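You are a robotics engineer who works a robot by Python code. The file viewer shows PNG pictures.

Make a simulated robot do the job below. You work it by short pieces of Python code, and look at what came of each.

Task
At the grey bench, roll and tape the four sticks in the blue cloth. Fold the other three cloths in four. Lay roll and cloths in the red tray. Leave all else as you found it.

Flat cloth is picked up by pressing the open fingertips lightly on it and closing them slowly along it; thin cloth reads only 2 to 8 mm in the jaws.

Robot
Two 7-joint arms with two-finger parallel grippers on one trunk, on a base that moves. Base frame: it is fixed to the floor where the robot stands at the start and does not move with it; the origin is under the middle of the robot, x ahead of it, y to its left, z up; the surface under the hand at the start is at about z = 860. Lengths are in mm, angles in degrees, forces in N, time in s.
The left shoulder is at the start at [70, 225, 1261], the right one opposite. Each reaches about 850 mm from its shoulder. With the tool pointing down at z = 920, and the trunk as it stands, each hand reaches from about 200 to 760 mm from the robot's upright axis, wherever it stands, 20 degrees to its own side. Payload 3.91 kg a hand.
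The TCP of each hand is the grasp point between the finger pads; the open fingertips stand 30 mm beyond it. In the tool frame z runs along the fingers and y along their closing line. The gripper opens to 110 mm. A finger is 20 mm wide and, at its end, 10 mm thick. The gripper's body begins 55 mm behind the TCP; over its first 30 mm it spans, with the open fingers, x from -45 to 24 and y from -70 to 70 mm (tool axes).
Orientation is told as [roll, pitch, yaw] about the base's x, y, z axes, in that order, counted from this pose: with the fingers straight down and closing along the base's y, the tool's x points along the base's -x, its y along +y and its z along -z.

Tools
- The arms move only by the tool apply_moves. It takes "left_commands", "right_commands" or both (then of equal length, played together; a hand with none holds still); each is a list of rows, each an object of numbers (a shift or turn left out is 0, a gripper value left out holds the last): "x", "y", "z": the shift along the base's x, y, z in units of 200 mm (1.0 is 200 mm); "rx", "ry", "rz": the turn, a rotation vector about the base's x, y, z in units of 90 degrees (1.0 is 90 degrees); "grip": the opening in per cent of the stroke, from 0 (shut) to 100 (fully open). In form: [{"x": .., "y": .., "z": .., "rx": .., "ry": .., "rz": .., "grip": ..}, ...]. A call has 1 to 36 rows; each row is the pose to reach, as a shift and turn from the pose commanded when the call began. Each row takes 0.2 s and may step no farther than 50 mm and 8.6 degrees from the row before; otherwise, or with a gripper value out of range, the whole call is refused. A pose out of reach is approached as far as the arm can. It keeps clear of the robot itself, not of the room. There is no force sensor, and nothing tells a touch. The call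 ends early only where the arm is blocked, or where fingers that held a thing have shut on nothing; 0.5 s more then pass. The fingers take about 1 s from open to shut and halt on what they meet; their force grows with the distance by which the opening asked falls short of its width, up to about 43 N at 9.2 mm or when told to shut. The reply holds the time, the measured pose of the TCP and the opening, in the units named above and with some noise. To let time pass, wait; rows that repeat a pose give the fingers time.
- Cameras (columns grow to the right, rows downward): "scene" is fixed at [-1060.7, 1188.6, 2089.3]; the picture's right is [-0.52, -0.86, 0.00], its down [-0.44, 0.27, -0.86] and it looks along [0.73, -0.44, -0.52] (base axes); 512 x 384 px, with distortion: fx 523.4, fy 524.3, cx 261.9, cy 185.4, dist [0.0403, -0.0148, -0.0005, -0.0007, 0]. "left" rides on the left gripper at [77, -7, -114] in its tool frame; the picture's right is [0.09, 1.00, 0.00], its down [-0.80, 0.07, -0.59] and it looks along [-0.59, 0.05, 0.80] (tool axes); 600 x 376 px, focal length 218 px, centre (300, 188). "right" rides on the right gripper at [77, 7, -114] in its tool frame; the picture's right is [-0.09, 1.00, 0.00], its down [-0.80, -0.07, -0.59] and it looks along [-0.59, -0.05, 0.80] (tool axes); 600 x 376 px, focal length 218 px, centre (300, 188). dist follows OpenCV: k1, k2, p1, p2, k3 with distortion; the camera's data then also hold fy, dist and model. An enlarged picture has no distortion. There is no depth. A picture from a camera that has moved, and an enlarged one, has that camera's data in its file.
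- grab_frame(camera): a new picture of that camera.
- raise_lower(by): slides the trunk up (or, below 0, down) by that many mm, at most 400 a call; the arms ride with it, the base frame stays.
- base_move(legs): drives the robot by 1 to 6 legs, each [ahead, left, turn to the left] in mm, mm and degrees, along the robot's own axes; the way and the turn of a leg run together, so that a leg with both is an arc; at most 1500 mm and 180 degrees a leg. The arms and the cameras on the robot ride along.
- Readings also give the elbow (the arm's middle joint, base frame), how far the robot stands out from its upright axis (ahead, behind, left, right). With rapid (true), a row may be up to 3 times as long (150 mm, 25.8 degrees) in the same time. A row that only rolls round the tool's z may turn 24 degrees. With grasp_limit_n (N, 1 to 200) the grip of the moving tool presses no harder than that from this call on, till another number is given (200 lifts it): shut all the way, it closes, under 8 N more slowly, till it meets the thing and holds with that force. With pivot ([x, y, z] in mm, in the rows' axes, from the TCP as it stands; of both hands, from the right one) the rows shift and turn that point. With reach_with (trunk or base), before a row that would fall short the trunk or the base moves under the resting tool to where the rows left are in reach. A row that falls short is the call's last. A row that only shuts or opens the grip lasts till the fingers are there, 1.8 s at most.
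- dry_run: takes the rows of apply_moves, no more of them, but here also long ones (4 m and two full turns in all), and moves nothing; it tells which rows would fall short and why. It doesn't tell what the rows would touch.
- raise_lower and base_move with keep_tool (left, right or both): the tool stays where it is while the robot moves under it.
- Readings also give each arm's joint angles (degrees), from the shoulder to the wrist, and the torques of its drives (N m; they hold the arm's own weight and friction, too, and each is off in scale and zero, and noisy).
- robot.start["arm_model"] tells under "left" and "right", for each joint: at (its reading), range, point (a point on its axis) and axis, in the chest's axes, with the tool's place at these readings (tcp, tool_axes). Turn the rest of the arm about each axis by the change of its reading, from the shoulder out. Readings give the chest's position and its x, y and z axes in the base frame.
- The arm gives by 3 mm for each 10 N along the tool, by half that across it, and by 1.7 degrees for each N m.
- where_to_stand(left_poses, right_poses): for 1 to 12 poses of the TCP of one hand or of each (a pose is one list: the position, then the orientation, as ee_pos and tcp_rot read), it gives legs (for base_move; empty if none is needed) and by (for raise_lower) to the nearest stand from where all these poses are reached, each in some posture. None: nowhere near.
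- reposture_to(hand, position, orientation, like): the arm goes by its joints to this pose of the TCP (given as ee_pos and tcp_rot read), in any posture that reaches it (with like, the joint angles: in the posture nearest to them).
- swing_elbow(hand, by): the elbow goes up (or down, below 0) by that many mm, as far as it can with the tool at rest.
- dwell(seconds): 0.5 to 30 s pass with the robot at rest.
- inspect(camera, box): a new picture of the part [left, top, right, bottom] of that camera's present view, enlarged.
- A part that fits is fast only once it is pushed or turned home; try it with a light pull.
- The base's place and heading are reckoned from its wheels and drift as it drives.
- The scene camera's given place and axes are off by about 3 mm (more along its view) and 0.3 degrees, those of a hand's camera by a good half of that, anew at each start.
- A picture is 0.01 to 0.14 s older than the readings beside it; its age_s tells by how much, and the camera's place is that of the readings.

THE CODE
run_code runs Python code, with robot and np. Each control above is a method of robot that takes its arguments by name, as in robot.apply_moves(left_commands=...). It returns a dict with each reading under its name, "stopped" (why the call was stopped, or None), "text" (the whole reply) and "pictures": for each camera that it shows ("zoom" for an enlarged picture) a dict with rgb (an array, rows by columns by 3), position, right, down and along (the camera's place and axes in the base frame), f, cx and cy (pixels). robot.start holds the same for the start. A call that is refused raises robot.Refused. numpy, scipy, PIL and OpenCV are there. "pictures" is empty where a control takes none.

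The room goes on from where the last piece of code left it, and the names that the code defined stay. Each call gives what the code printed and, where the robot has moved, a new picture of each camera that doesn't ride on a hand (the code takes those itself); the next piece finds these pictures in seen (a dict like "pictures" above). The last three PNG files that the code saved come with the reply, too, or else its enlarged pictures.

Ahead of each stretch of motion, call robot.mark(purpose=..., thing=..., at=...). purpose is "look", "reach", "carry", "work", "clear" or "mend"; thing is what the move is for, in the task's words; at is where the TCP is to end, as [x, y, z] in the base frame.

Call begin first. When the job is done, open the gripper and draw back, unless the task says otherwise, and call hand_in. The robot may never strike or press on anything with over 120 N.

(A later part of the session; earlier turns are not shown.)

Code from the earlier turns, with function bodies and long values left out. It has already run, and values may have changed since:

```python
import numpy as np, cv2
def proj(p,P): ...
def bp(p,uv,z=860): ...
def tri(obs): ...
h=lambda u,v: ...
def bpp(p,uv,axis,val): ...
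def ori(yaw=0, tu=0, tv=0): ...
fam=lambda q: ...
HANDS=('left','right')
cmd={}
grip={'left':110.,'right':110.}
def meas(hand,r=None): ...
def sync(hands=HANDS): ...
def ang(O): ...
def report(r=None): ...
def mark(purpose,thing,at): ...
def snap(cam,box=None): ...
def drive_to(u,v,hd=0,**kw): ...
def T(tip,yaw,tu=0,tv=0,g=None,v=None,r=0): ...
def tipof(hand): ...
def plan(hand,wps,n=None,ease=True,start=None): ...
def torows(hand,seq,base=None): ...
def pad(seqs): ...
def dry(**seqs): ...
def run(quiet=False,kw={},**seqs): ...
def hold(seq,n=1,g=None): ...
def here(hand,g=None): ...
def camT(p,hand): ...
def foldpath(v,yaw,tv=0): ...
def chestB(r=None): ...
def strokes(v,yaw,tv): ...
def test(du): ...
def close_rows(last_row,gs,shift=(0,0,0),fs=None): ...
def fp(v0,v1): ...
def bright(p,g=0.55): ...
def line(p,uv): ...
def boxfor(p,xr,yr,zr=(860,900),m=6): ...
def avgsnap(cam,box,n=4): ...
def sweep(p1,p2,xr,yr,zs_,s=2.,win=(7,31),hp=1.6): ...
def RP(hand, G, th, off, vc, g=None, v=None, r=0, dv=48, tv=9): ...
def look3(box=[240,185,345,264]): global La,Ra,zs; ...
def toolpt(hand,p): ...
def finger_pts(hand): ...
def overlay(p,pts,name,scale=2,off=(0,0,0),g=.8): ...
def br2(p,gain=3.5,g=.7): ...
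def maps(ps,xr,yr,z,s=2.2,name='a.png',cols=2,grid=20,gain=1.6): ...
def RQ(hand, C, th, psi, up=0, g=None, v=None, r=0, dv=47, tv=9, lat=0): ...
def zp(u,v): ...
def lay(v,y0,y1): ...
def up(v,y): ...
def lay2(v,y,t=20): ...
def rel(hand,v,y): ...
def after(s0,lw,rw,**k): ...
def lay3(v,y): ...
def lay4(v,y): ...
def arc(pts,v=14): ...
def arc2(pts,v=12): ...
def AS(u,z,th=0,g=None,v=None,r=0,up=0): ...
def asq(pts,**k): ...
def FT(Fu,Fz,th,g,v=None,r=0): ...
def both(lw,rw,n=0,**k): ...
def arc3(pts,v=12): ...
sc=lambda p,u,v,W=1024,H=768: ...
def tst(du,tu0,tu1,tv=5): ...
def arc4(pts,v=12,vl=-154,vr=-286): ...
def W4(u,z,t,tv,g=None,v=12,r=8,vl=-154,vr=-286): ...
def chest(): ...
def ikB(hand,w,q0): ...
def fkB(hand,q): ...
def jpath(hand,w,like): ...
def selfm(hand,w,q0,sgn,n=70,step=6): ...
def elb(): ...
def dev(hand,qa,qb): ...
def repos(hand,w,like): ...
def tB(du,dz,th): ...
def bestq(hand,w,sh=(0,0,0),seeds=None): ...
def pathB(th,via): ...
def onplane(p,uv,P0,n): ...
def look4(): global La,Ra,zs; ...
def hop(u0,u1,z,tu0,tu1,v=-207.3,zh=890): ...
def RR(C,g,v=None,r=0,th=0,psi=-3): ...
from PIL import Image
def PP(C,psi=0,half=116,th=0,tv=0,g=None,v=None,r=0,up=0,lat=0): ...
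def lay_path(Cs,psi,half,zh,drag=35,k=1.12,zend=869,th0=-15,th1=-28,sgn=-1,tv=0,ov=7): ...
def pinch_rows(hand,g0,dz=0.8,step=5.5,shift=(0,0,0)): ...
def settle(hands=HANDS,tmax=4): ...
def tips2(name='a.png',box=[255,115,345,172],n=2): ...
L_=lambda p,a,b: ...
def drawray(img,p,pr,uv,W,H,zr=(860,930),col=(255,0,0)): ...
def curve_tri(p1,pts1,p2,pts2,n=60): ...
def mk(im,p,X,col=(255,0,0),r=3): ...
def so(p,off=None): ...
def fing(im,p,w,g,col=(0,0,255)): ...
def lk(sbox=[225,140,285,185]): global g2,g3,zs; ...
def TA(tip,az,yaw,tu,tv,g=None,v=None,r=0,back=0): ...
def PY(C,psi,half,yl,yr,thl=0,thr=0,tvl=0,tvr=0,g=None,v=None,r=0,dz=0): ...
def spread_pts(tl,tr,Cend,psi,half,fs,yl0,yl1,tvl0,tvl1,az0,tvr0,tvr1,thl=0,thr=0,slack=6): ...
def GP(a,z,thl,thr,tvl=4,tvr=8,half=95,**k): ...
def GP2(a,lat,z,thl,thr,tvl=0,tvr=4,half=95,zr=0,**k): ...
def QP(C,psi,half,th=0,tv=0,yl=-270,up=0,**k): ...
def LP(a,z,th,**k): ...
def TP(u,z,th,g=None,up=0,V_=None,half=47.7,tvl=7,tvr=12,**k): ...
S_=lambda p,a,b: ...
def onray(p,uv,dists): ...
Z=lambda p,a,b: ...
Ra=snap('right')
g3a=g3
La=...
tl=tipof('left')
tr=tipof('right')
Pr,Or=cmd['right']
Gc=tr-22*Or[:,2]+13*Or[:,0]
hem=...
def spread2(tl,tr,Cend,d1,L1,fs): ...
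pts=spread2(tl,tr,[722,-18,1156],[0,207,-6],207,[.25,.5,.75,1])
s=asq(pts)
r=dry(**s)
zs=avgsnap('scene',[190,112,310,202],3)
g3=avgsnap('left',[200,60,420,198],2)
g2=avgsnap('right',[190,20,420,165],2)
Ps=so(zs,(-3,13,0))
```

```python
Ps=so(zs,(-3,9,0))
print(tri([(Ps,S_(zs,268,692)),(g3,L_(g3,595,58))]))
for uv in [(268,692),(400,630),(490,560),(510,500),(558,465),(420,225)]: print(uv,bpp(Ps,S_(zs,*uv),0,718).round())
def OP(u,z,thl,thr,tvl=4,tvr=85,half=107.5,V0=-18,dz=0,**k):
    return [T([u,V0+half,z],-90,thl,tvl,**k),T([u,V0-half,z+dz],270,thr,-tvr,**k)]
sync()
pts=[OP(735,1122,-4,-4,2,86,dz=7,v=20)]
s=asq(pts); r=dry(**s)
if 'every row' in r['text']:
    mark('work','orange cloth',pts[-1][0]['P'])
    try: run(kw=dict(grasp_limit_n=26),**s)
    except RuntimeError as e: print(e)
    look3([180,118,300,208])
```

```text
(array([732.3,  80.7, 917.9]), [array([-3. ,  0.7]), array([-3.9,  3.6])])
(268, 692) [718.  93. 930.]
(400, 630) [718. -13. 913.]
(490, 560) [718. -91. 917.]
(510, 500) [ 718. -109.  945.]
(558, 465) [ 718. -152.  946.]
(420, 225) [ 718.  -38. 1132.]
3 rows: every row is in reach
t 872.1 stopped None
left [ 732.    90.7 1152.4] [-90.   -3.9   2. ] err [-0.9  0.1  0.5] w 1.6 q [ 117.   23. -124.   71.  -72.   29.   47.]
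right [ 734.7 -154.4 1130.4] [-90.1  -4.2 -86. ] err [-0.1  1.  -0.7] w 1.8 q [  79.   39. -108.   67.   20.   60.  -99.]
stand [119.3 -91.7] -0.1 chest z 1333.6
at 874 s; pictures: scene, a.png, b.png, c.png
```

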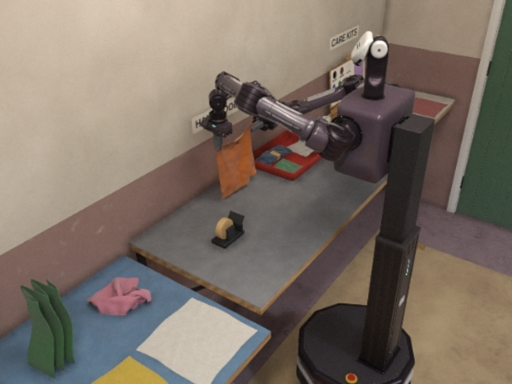

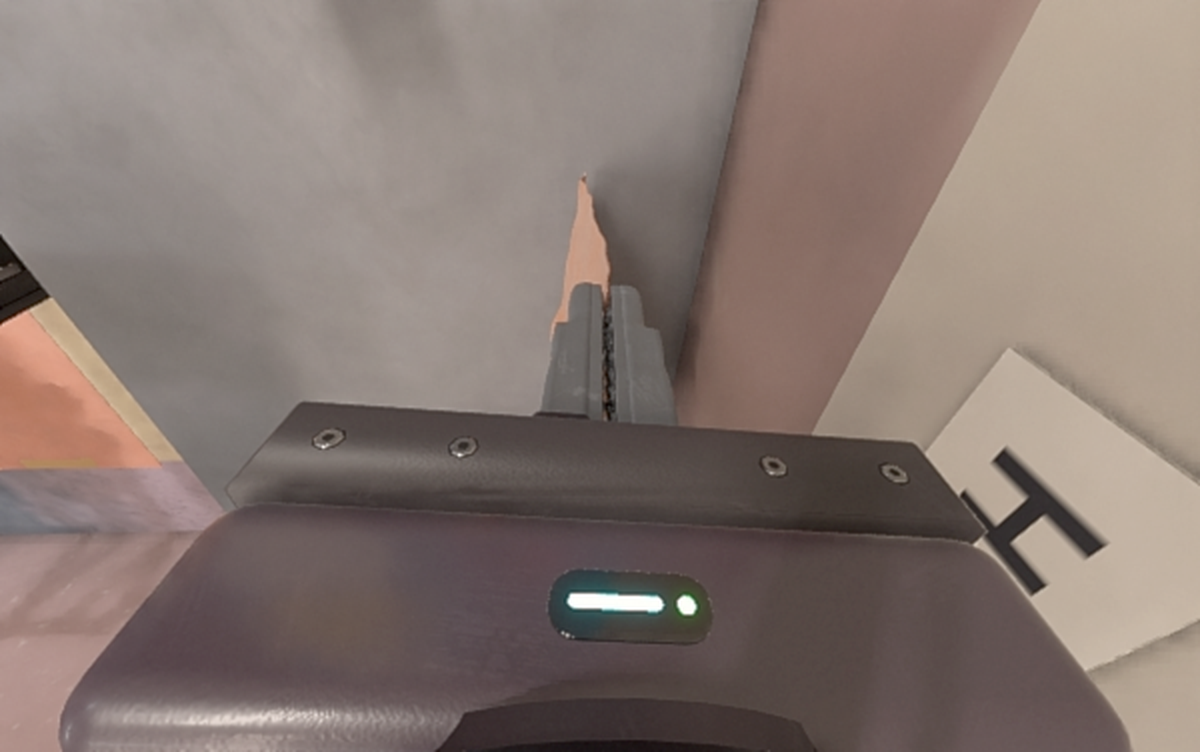

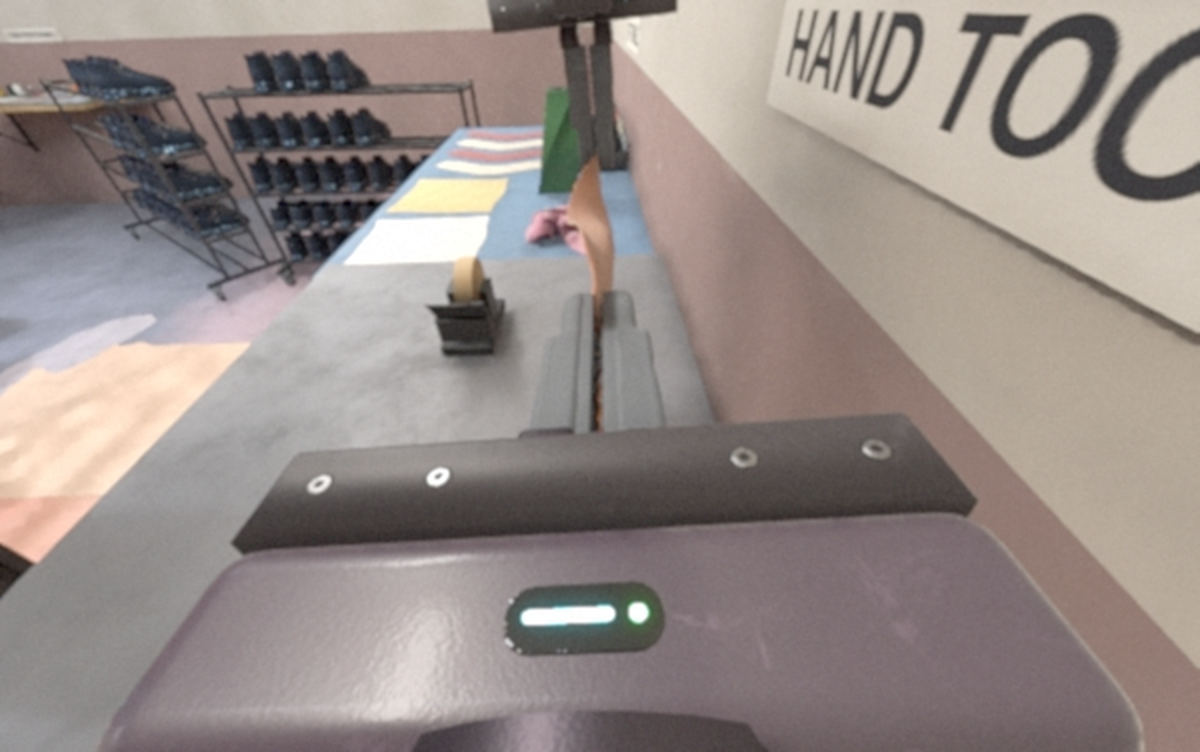

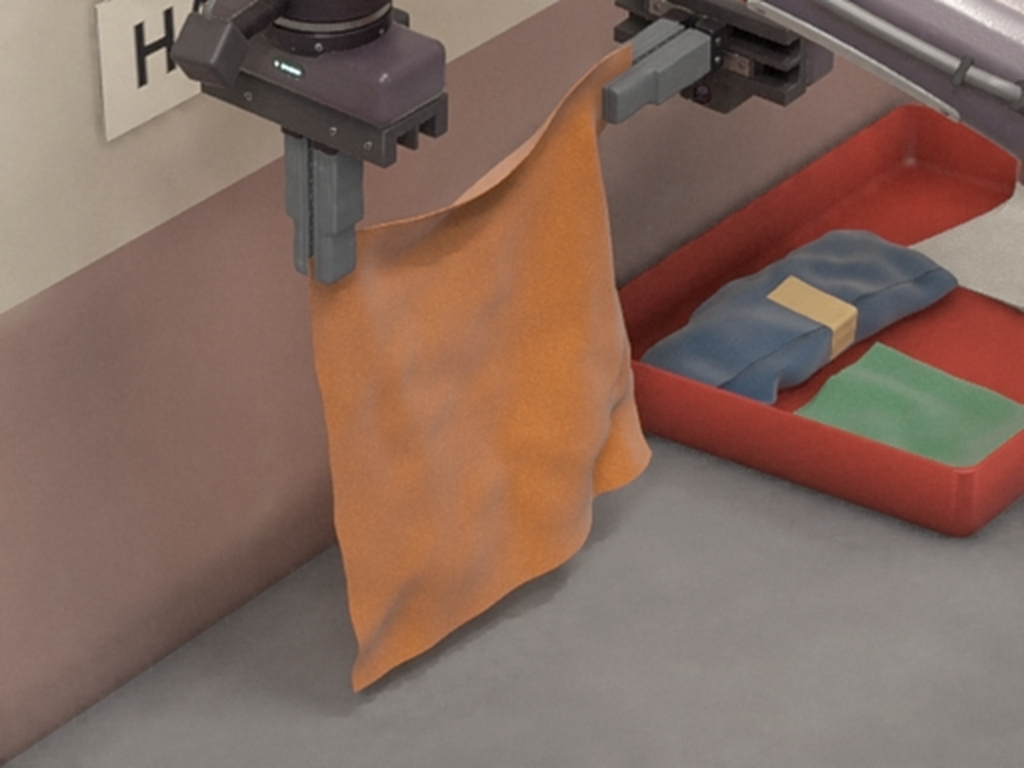

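```python
pts=[OP(738,1098,-8,-8,2,86,dz=6,v=18,r=10),OP(722,1079,-12,-12,2,86,dz=6,v=18,r=10),OP(698,1065,-15,-15,2,85,dz=6,v=20,r=10),OP(672,1056,-18,-18,2,84,dz=6,v=20)]
s=asq(pts); r=dry(**s)
if 'every row' in r['text']:
    mark('work','orange cloth',pts[-1][0]['P'])
    try: run(kw=dict(grasp_limit_n=26),**s)
    except RuntimeError as e: print(e)
    look3([190,128,300,210])
```

```text
7 rows: every row is in reach
t 876.1 stopped None
left [ 662.5   91.1 1084.5] [-90.3 -18.1   2.2] err [-0.3  0.6 -0. ] w 1.6 q [ 116.   41. -123.  106.  -60.   -1.   63.]
right [ 670.9 -154.7 1064.7] [-91.  -18.8 -84. ] err [-0.2  0.6 -0.3] w 1.8 q [  78.   44. -119.   79.   27.   51. -118.]
stand [119.3 -91.7] -0.1 chest z 1333.7
at 876 s; pictures: scene, a.png, b.png, c.png
```

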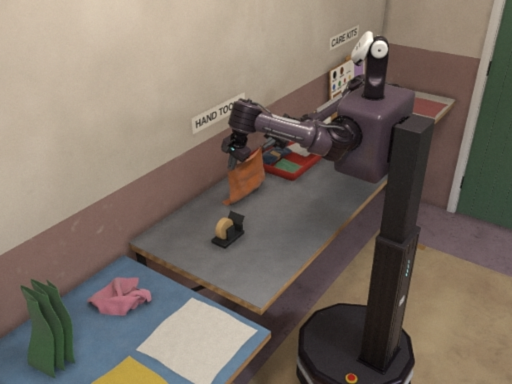

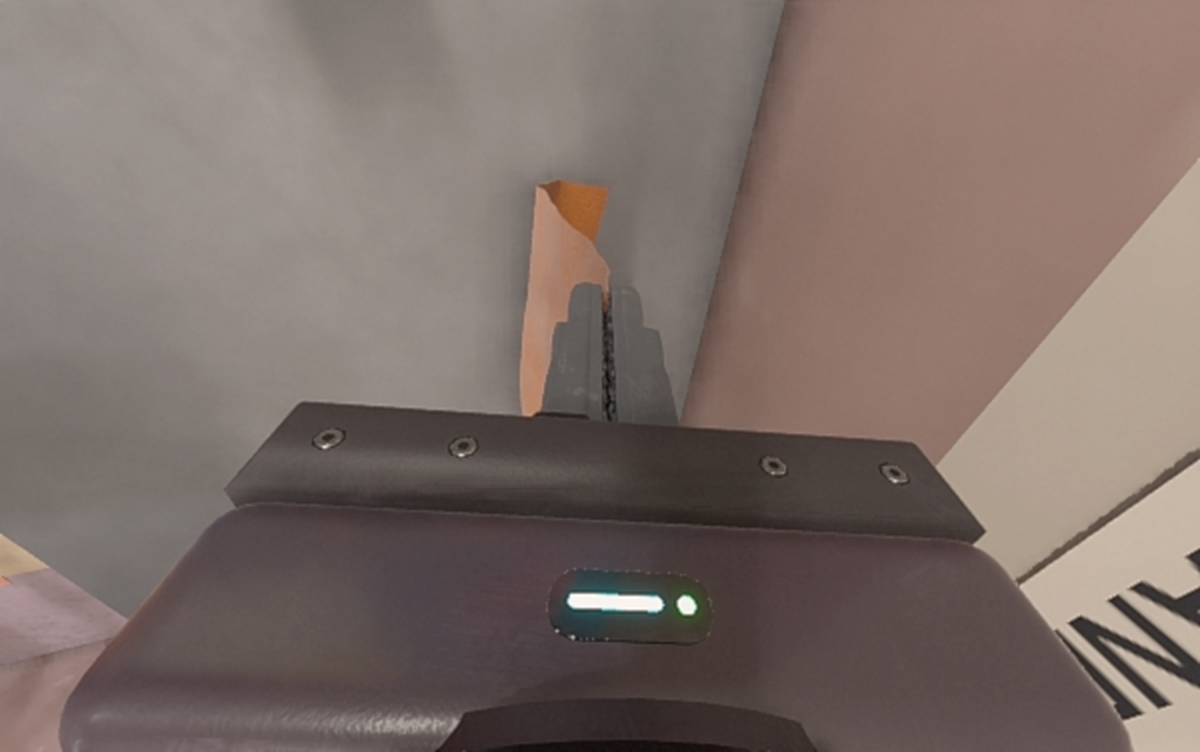

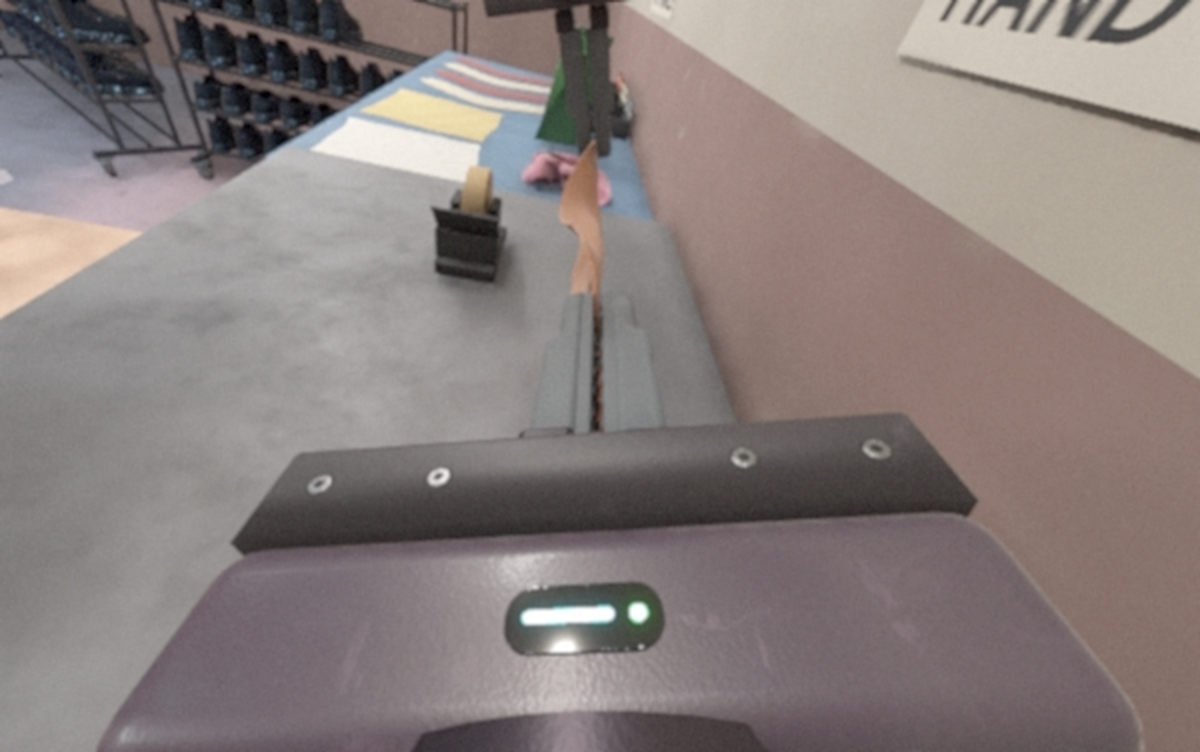

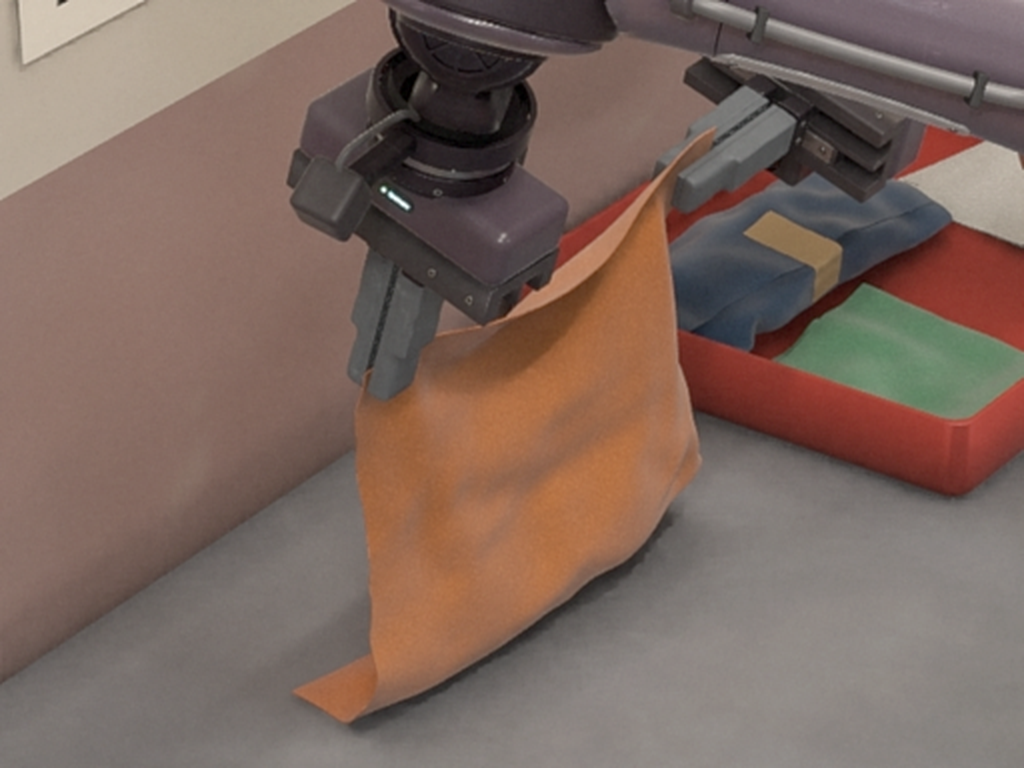

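```python
print(bp(La,h(607,188),861).round())
pts=[OP(602,992,-22,-20,2,78,dz=6,v=30,r=25),OP(512,903,-25,-20,2,56,dz=8,v=28)]
s=asq(pts); r=dry(**s)
if 'every row' in r['text']:
    mark('work','orange cloth',pts[-1][0]['P'])
    try: run(kw=dict(grasp_limit_n=26),**s)
    except RuntimeError as e: print(e)
    look3([210,150,310,225])
```

```text
[740.  78. 861.]
9 rows: every row is in reach
t 878.7 stopped None
left [498.2  91.  930.6] [-90.3 -25.    1.9] err [-1.1  0.4  0.4] w 1.6 q [  85.   55. -124.  128.  -43.  -46.   57.]
right [ 505.9 -150.   926.9] [-90.2 -20.2 -56.2] err [-0.4  0.4  0.1] w 1.8 q [  74.   55. -128.  110.    6.    9. -151.]
stand [119.3 -91.7] -0.1 chest z 1334.0
at 879 s; pictures: scene, a.png, b.png, c.png
```

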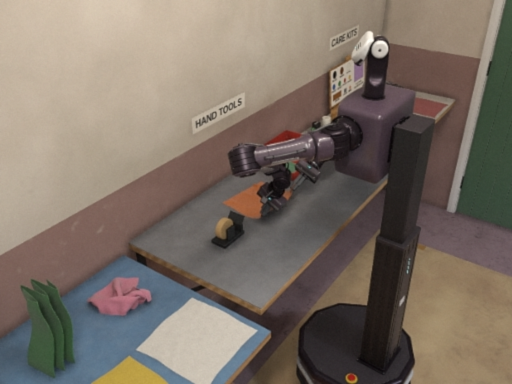

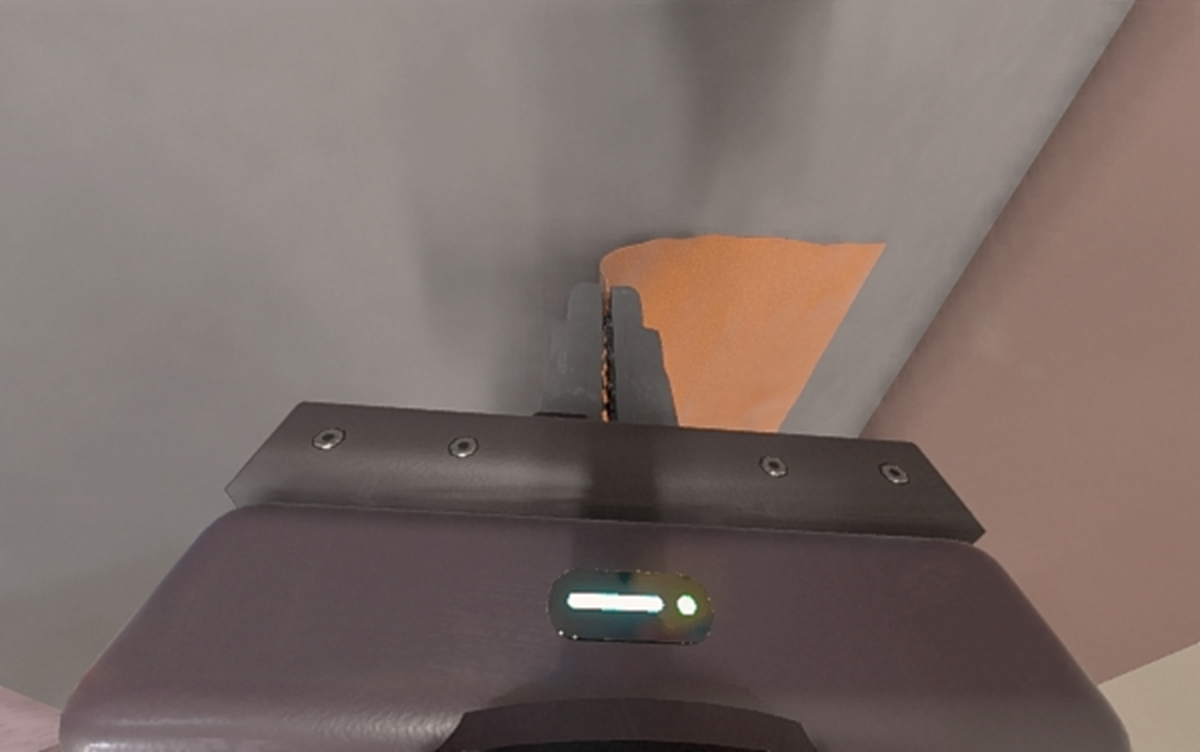

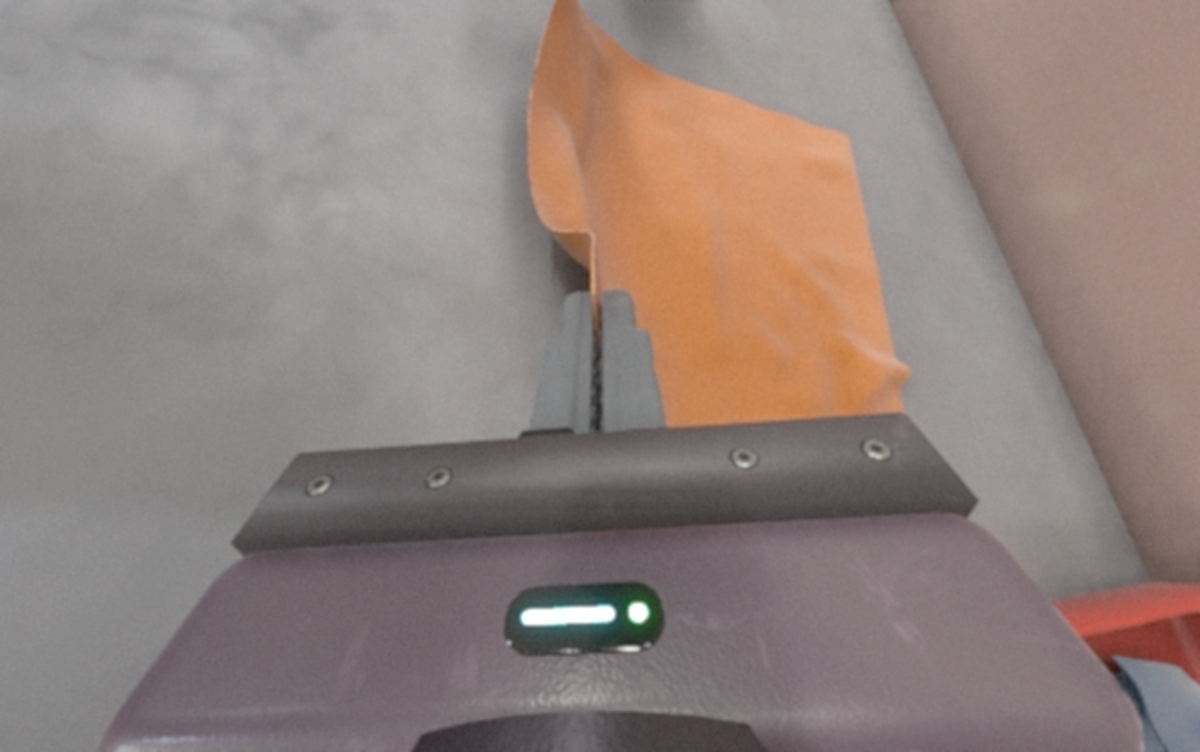

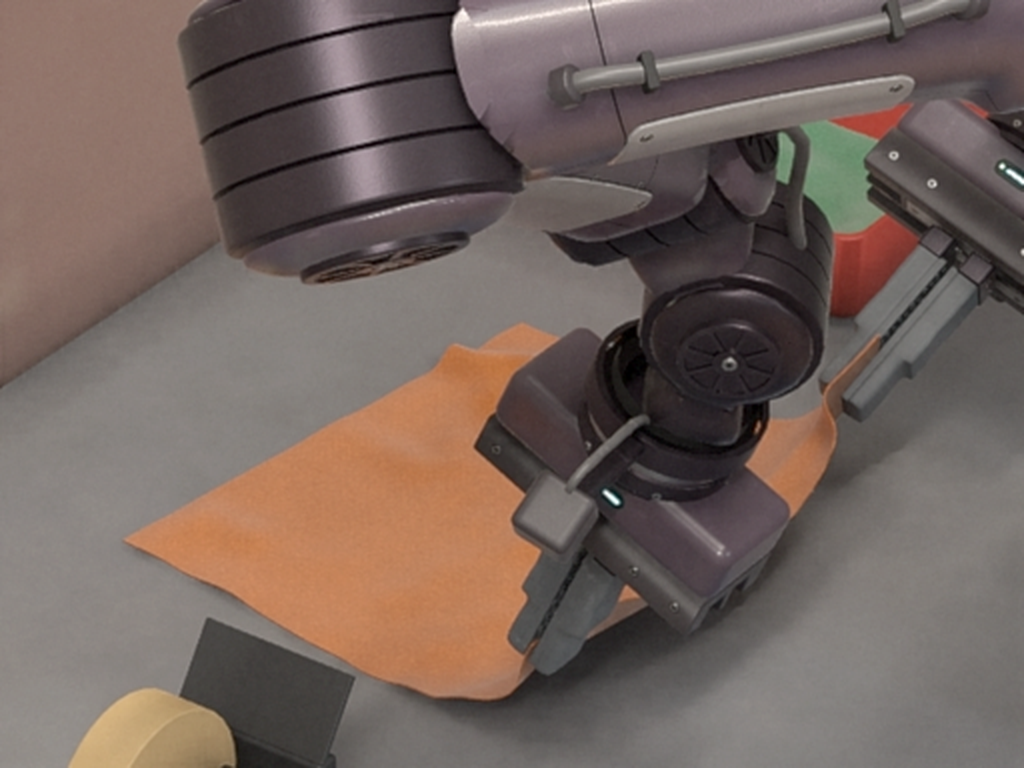

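```python
p1=OP(496,872.5,-26,-20,2,47,dz=6,v=20)
s=asq([p1]); r=dry(**s)
if 'every row' in r['text']:
    mark('work','orange cloth',p1[0]['P'])
    try:
        run(kw=dict(grasp_limit_n=26),**s)
        grip['left']=grip['right']=3.
        s0={k:here(k,22) for k in HANDS}
        up=lambda w,a,du=0,g=24:dict(P=w['P']-a*w['O'][:,2]+np.array([du,0,0]),O=w['O'],g=g,v=22,r=15)
        lw=[up(p1[0],42,-6),T([505,95,965],-90,-14,2,g=40,v=35)]
        rw=[up(p1[1],42,-6),T([505,-150,965],270,-12,-32,g=40,v=35)]
        s=after(s0,lw,rw); r=dry(**s)
        if 'every row' in r['text']:
            mark('clear','orange cloth',lw[-1]['P']); run(kw=dict(grasp_limit_n=200),**s)
    except RuntimeError as e: print(e)
    look3([210,150,310,225])
```

```text
3 rows: every row is in reach
t 879.8 stopped None
left [482.2  91.5 899.9] [-90.1 -25.6   1.9] err [-0.7  1.   0.5] w 1.6 q [  78.   56. -125.  126.  -33.  -51.   48.]
right [ 488.7 -147.1  898.2] [-90.1 -20.1 -46.7] err [-0.3  0.3  0.5] w 1.8 q [  72.   53. -129.  113.    4.   -4. -151.]
stand [119.3 -91.7] -0.1 chest z 1333.8
6 rows: every row is in reach
t 882.5 stopped None
left [497.8  96.7 993.4] [-90.  -14.    1.9] err [ 0.1  0.7 -0.7] w 39.6 q [  91.   57. -110.  130.  -68.  -25.   70.]
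right [ 500.1 -165.5  989.9] [-90.1 -12.3 -31.8] err [0.4 0.4 0. ] w 39.8 q [  89.   57. -118.  127.  -32.  -12. -126.]
stand [119.3 -91.7] -0.1 chest z 1333.9
at 883 s; pictures: scene, a.png, b.png, c.png
```

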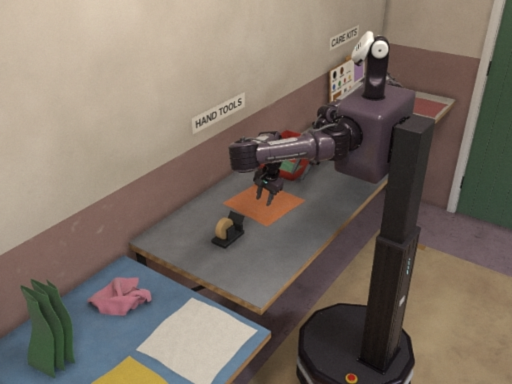

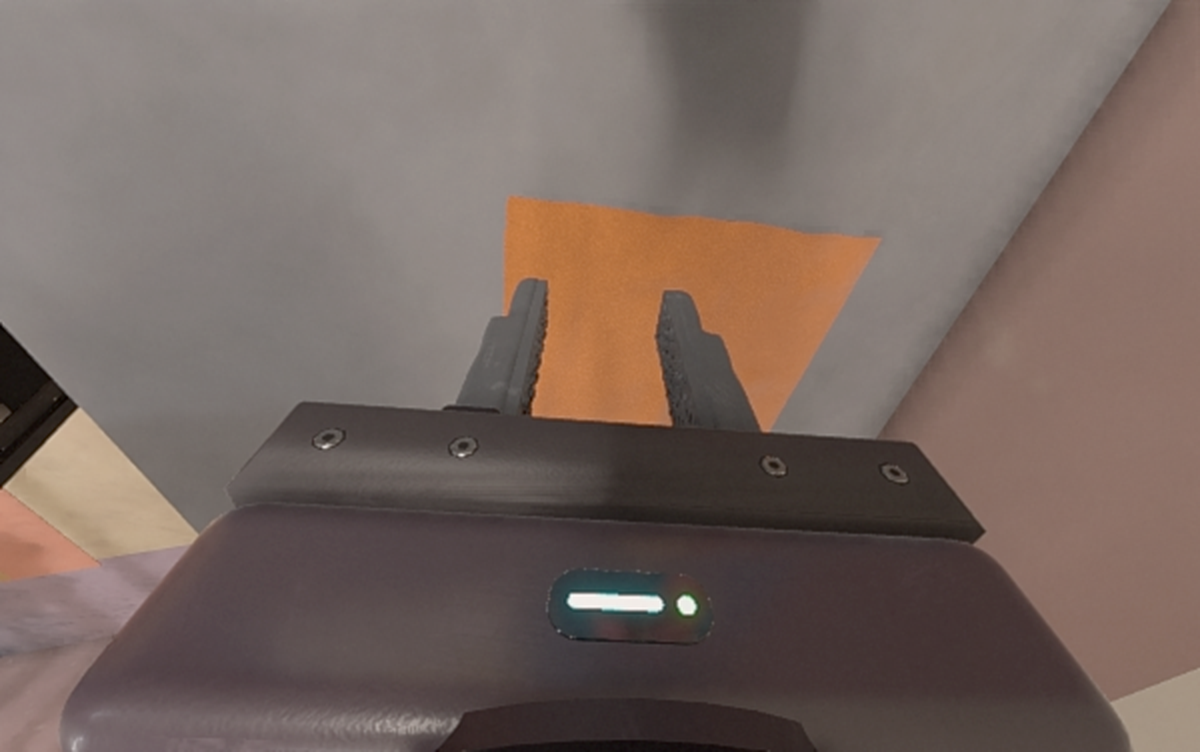

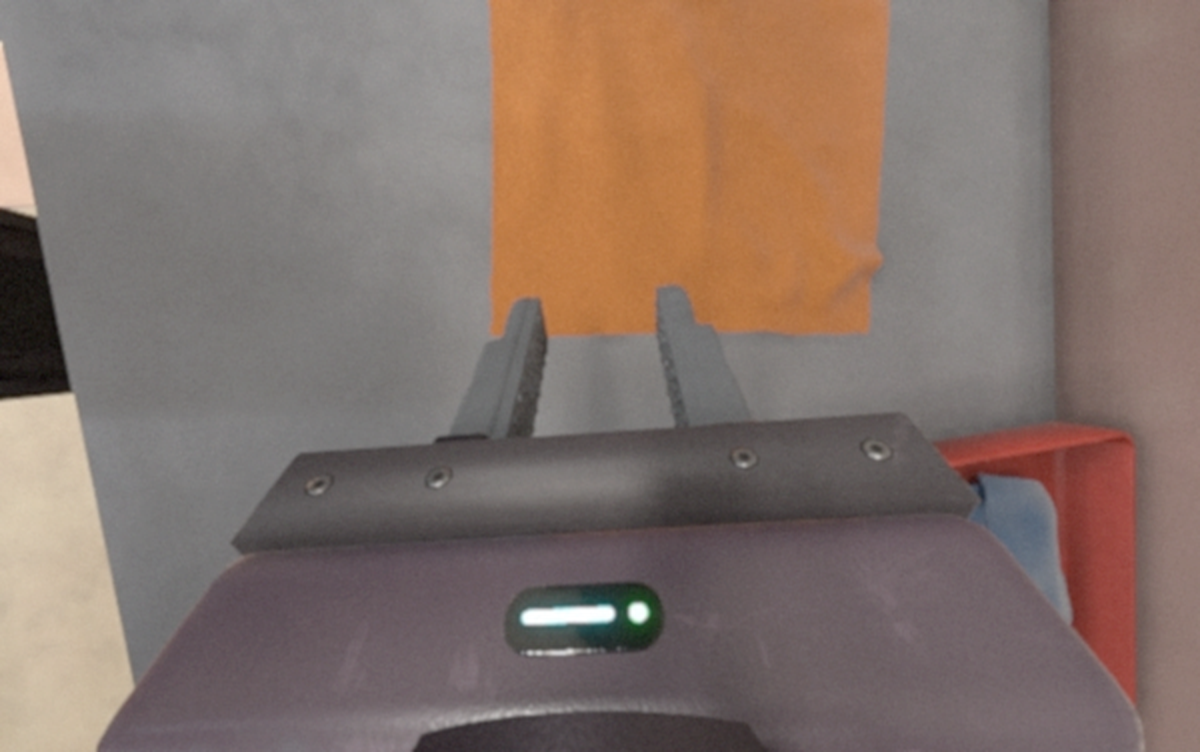

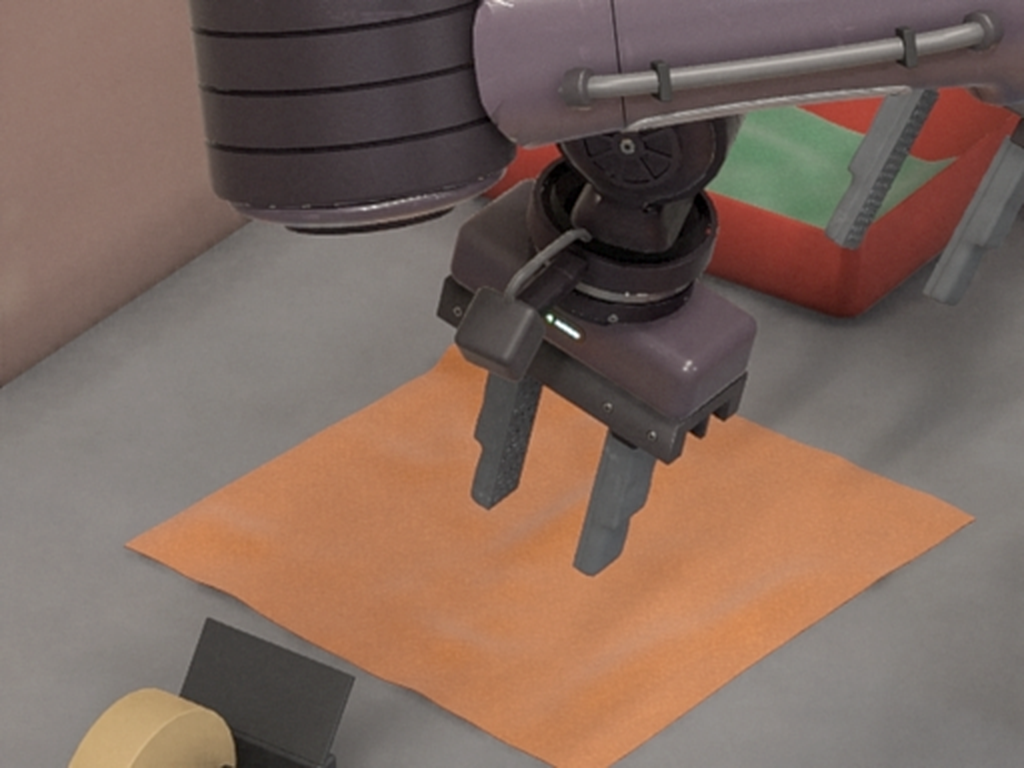

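```python
c_nl=bp(La,h(509,197),861.5); c_fl=bp(La,h(882,238),861.5); c_nr=bp(Ra,h(492,335),861.5); c_fr=bp(Ra,h(868,332),861.5)
print(c_nl,c_fl,c_nr,c_fr)
print([round(np.linalg.norm(a-b),1) for a,b in ((c_nl,c_fl),(c_nr,c_fr),(c_nl,c_nr),(c_fl,c_fr))])
zs=snap('scene',[210,158,310,233]); 
maps([La,Ra,so(zs,(-3,9,0))],(440,780),(-190,150),861.5,s=1.6,cols=3,gain=1.2)
```

```text
[479.8 105.2 861.5] [733.1  82.3 861.5] [ 457.3 -151.1  861.5] [ 705.8 -167.1  861.5]
[np.float64(254.3), np.float64(249.1), np.float64(257.3), np.float64(250.9)]
at 883 s; pictures: a.png
```

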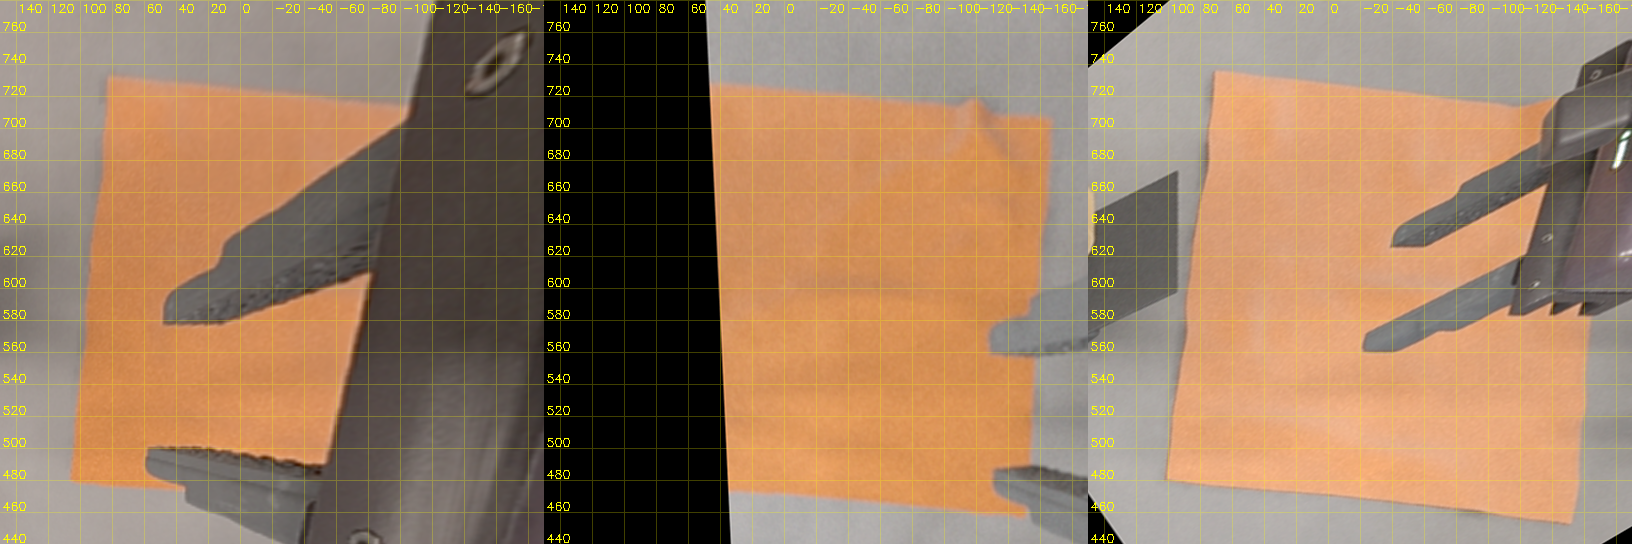

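```python
def Q2(C,psi,half,th=0,tv=0,yl=-90,yr=270,up=0,**k):
    W=PY(C,psi,half,yl,yr,th,th,tv,tv,**k)
    for w in W: w['P']=w['P']-up*w['O'][:,2]
    return W
ml=(c_nl+c_fl)/2; mr=(c_nr+c_fr)/2; C1=(ml+mr)/2; psi1=np.degrees(np.arctan2(-(ml-mr)[0],(ml-mr)[1])); hf=np.linalg.norm(ml-mr)/2-13.5
print(C1,psi1,hf)
sync()
p=Q2([C1[0],C1[1],900],psi1,hf,g=56,v=40)
s=asq([p]); r=dry(**s)
if 'every row' in r['text']:
    mark('reach','orange cloth',Q2([C1[0],C1[1],859],psi1,hf)[0]['P'])
    try: run(kw=dict(grasp_limit_n=200),**s)
    except RuntimeError as e: print(e)
    look3([210,158,310,233])
```

```text
[594.  -32.7 861.5] -5.625474621234029 113.53773930900668
6 rows: every row is in reach
t 884.3 stopped None
left [604.5  80.4 930.2] [-95.7   0.    0.4] err [-0.6  0.1  0.2] w 54.6 q [  86.   36. -110.   91.  -67.   -4.   50.]
right [ 582.9 -144.5  930.2] [-95.5   0.5  -0.2] err [0.  1.2 0.2] w 54.8 q [  90.   16. -116.   89.  -64.    0. -102.]
stand [119.2 -91.6] -0.1 chest z 1334.3
at 884 s; pictures: scene, a.png, b.png, c.png
```

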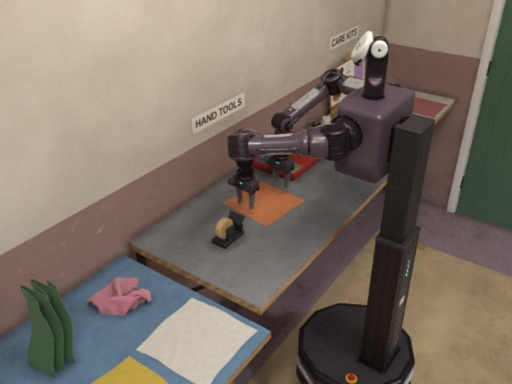

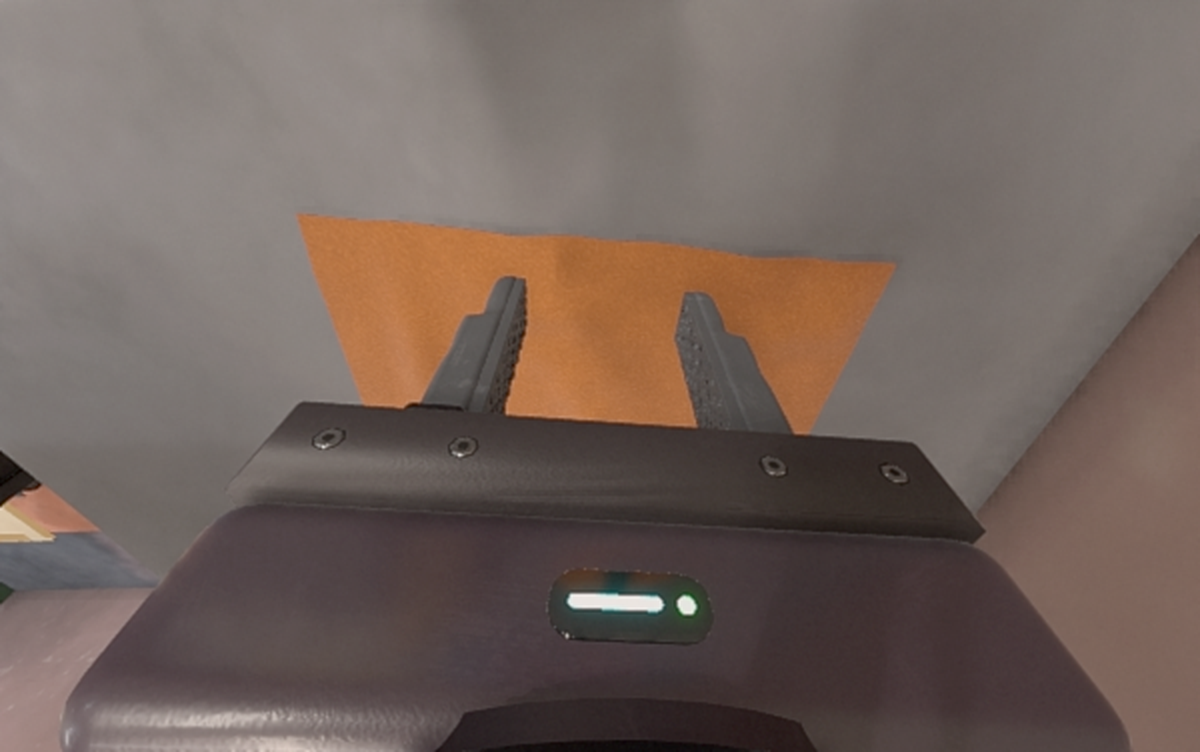

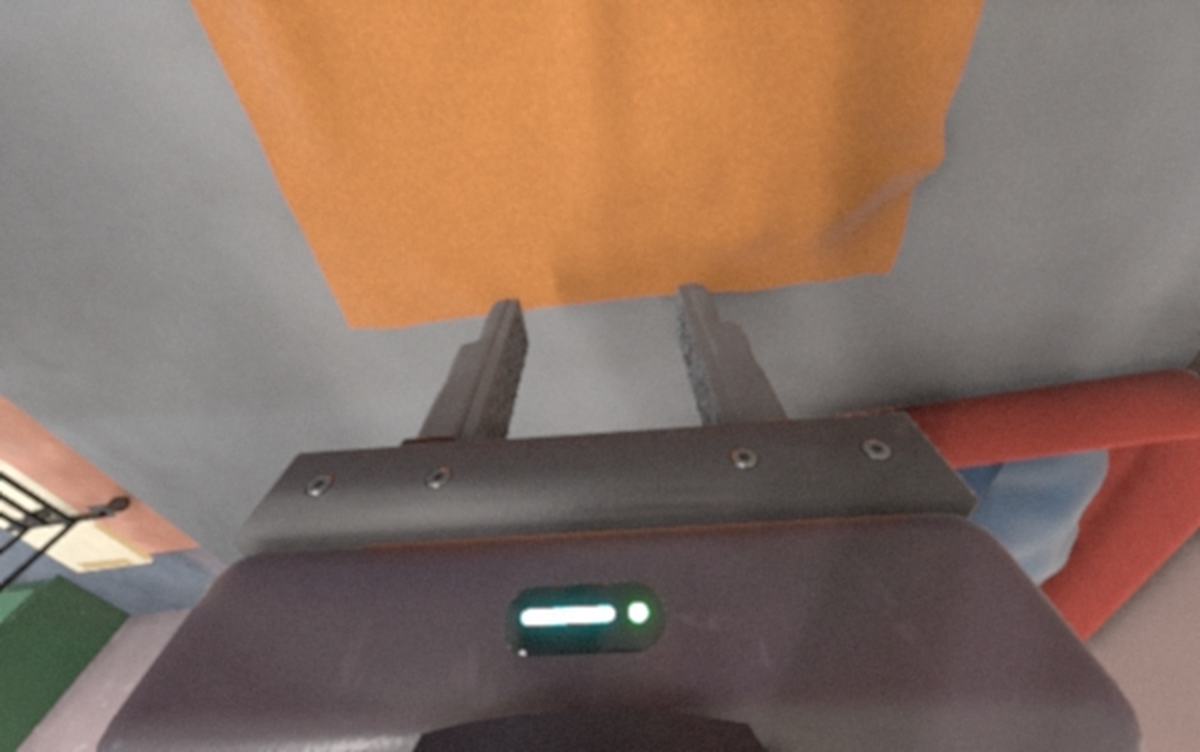

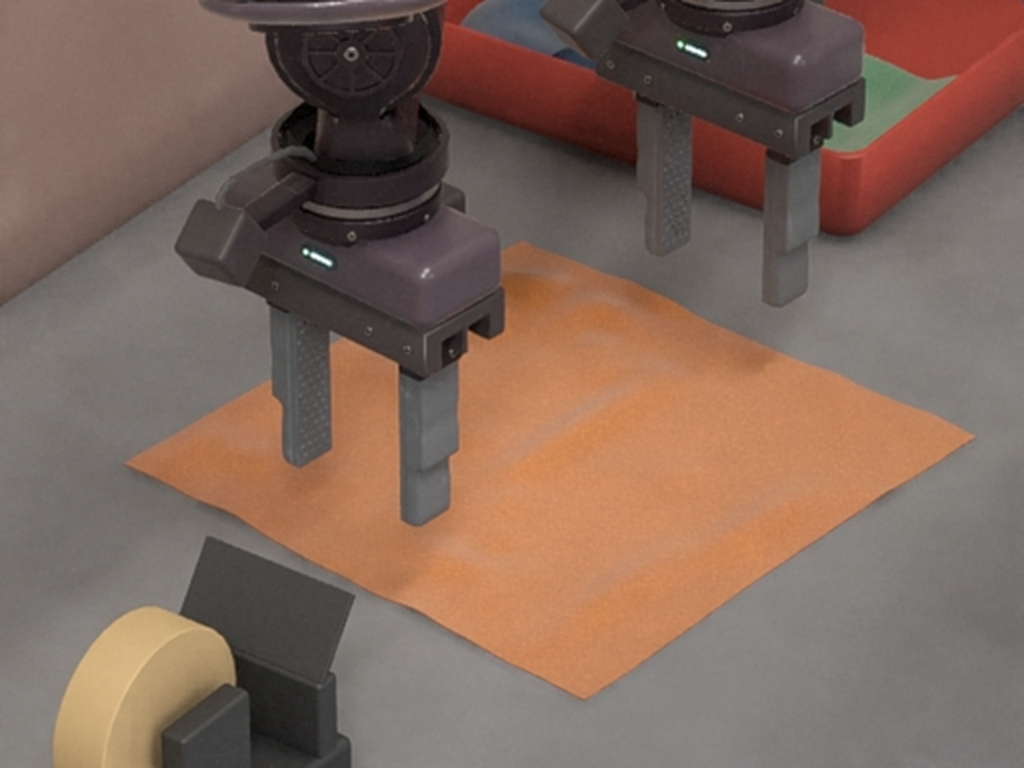

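```python
a1,a2,a3=[bp(La,h(*x),861.5) for x in ((298,214),(895,264),(600,238))]; b1,b2,b3=[bp(Ra,h(*x),861.5) for x in ((350,329),(890,271),(600,301))]
print(a1,a2,a3,(a1+a2)/2); print(b1,b2,b3,(b1+b2)/2)
ml=(a1+a2)/2; mr=(b1+b2)/2; C1=(ml+mr)/2; psi1=np.degrees(np.arctan2(-(ml-mr)[0],(ml-mr)[1])); hf=np.linalg.norm(ml-mr)/2-13.5
print(C1,psi1,hf)
sync()
p=Q2([C1[0],C1[1],859],psi1,hf,g=56,v=16)
s=asq([p]); r=dry(**s)
if 'every row' in r['text'] and abs(C1[0]-594)<4 and abs(C1[1]+32.7)<4:
    try: run(kw=dict(grasp_limit_n=200),**s)
    except RuntimeError as e: print(e)
    lk([225,168,305,228])
```

```text
[479.8 105.3 861.5] [733.3  81.4 861.5] [603.7  94.2 861.5] [606.5  93.3 861.5]
[ 457.  -150.6  861.5] [ 706.6 -166.2  861.5] [ 578.9 -157.6  861.5] [ 581.8 -158.4  861.5]
[594.2 -32.5 861.5] -5.606976326255845 112.9539751469282
4 rows: every row is in reach
t 885.6 stopped None
left [606.2  80.1 890.8] [-95.6  -0.   -0.2] err [1.  0.2 1.8] w 54.6 q [  83.   33. -114.   86.  -62.   -5.   49.]
right [ 583.4 -145.5  890.9] [-95.5  -0.1   0. ] err [ 0.2 -0.5  1.9] w 54.8 q [  86.   14. -120.   85.  -59.   -1. -104.]
stand [119.3 -91.7] -0.1 chest z 1333.5
at 886 s; pictures: scene, c.png, b.png, a.png
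```

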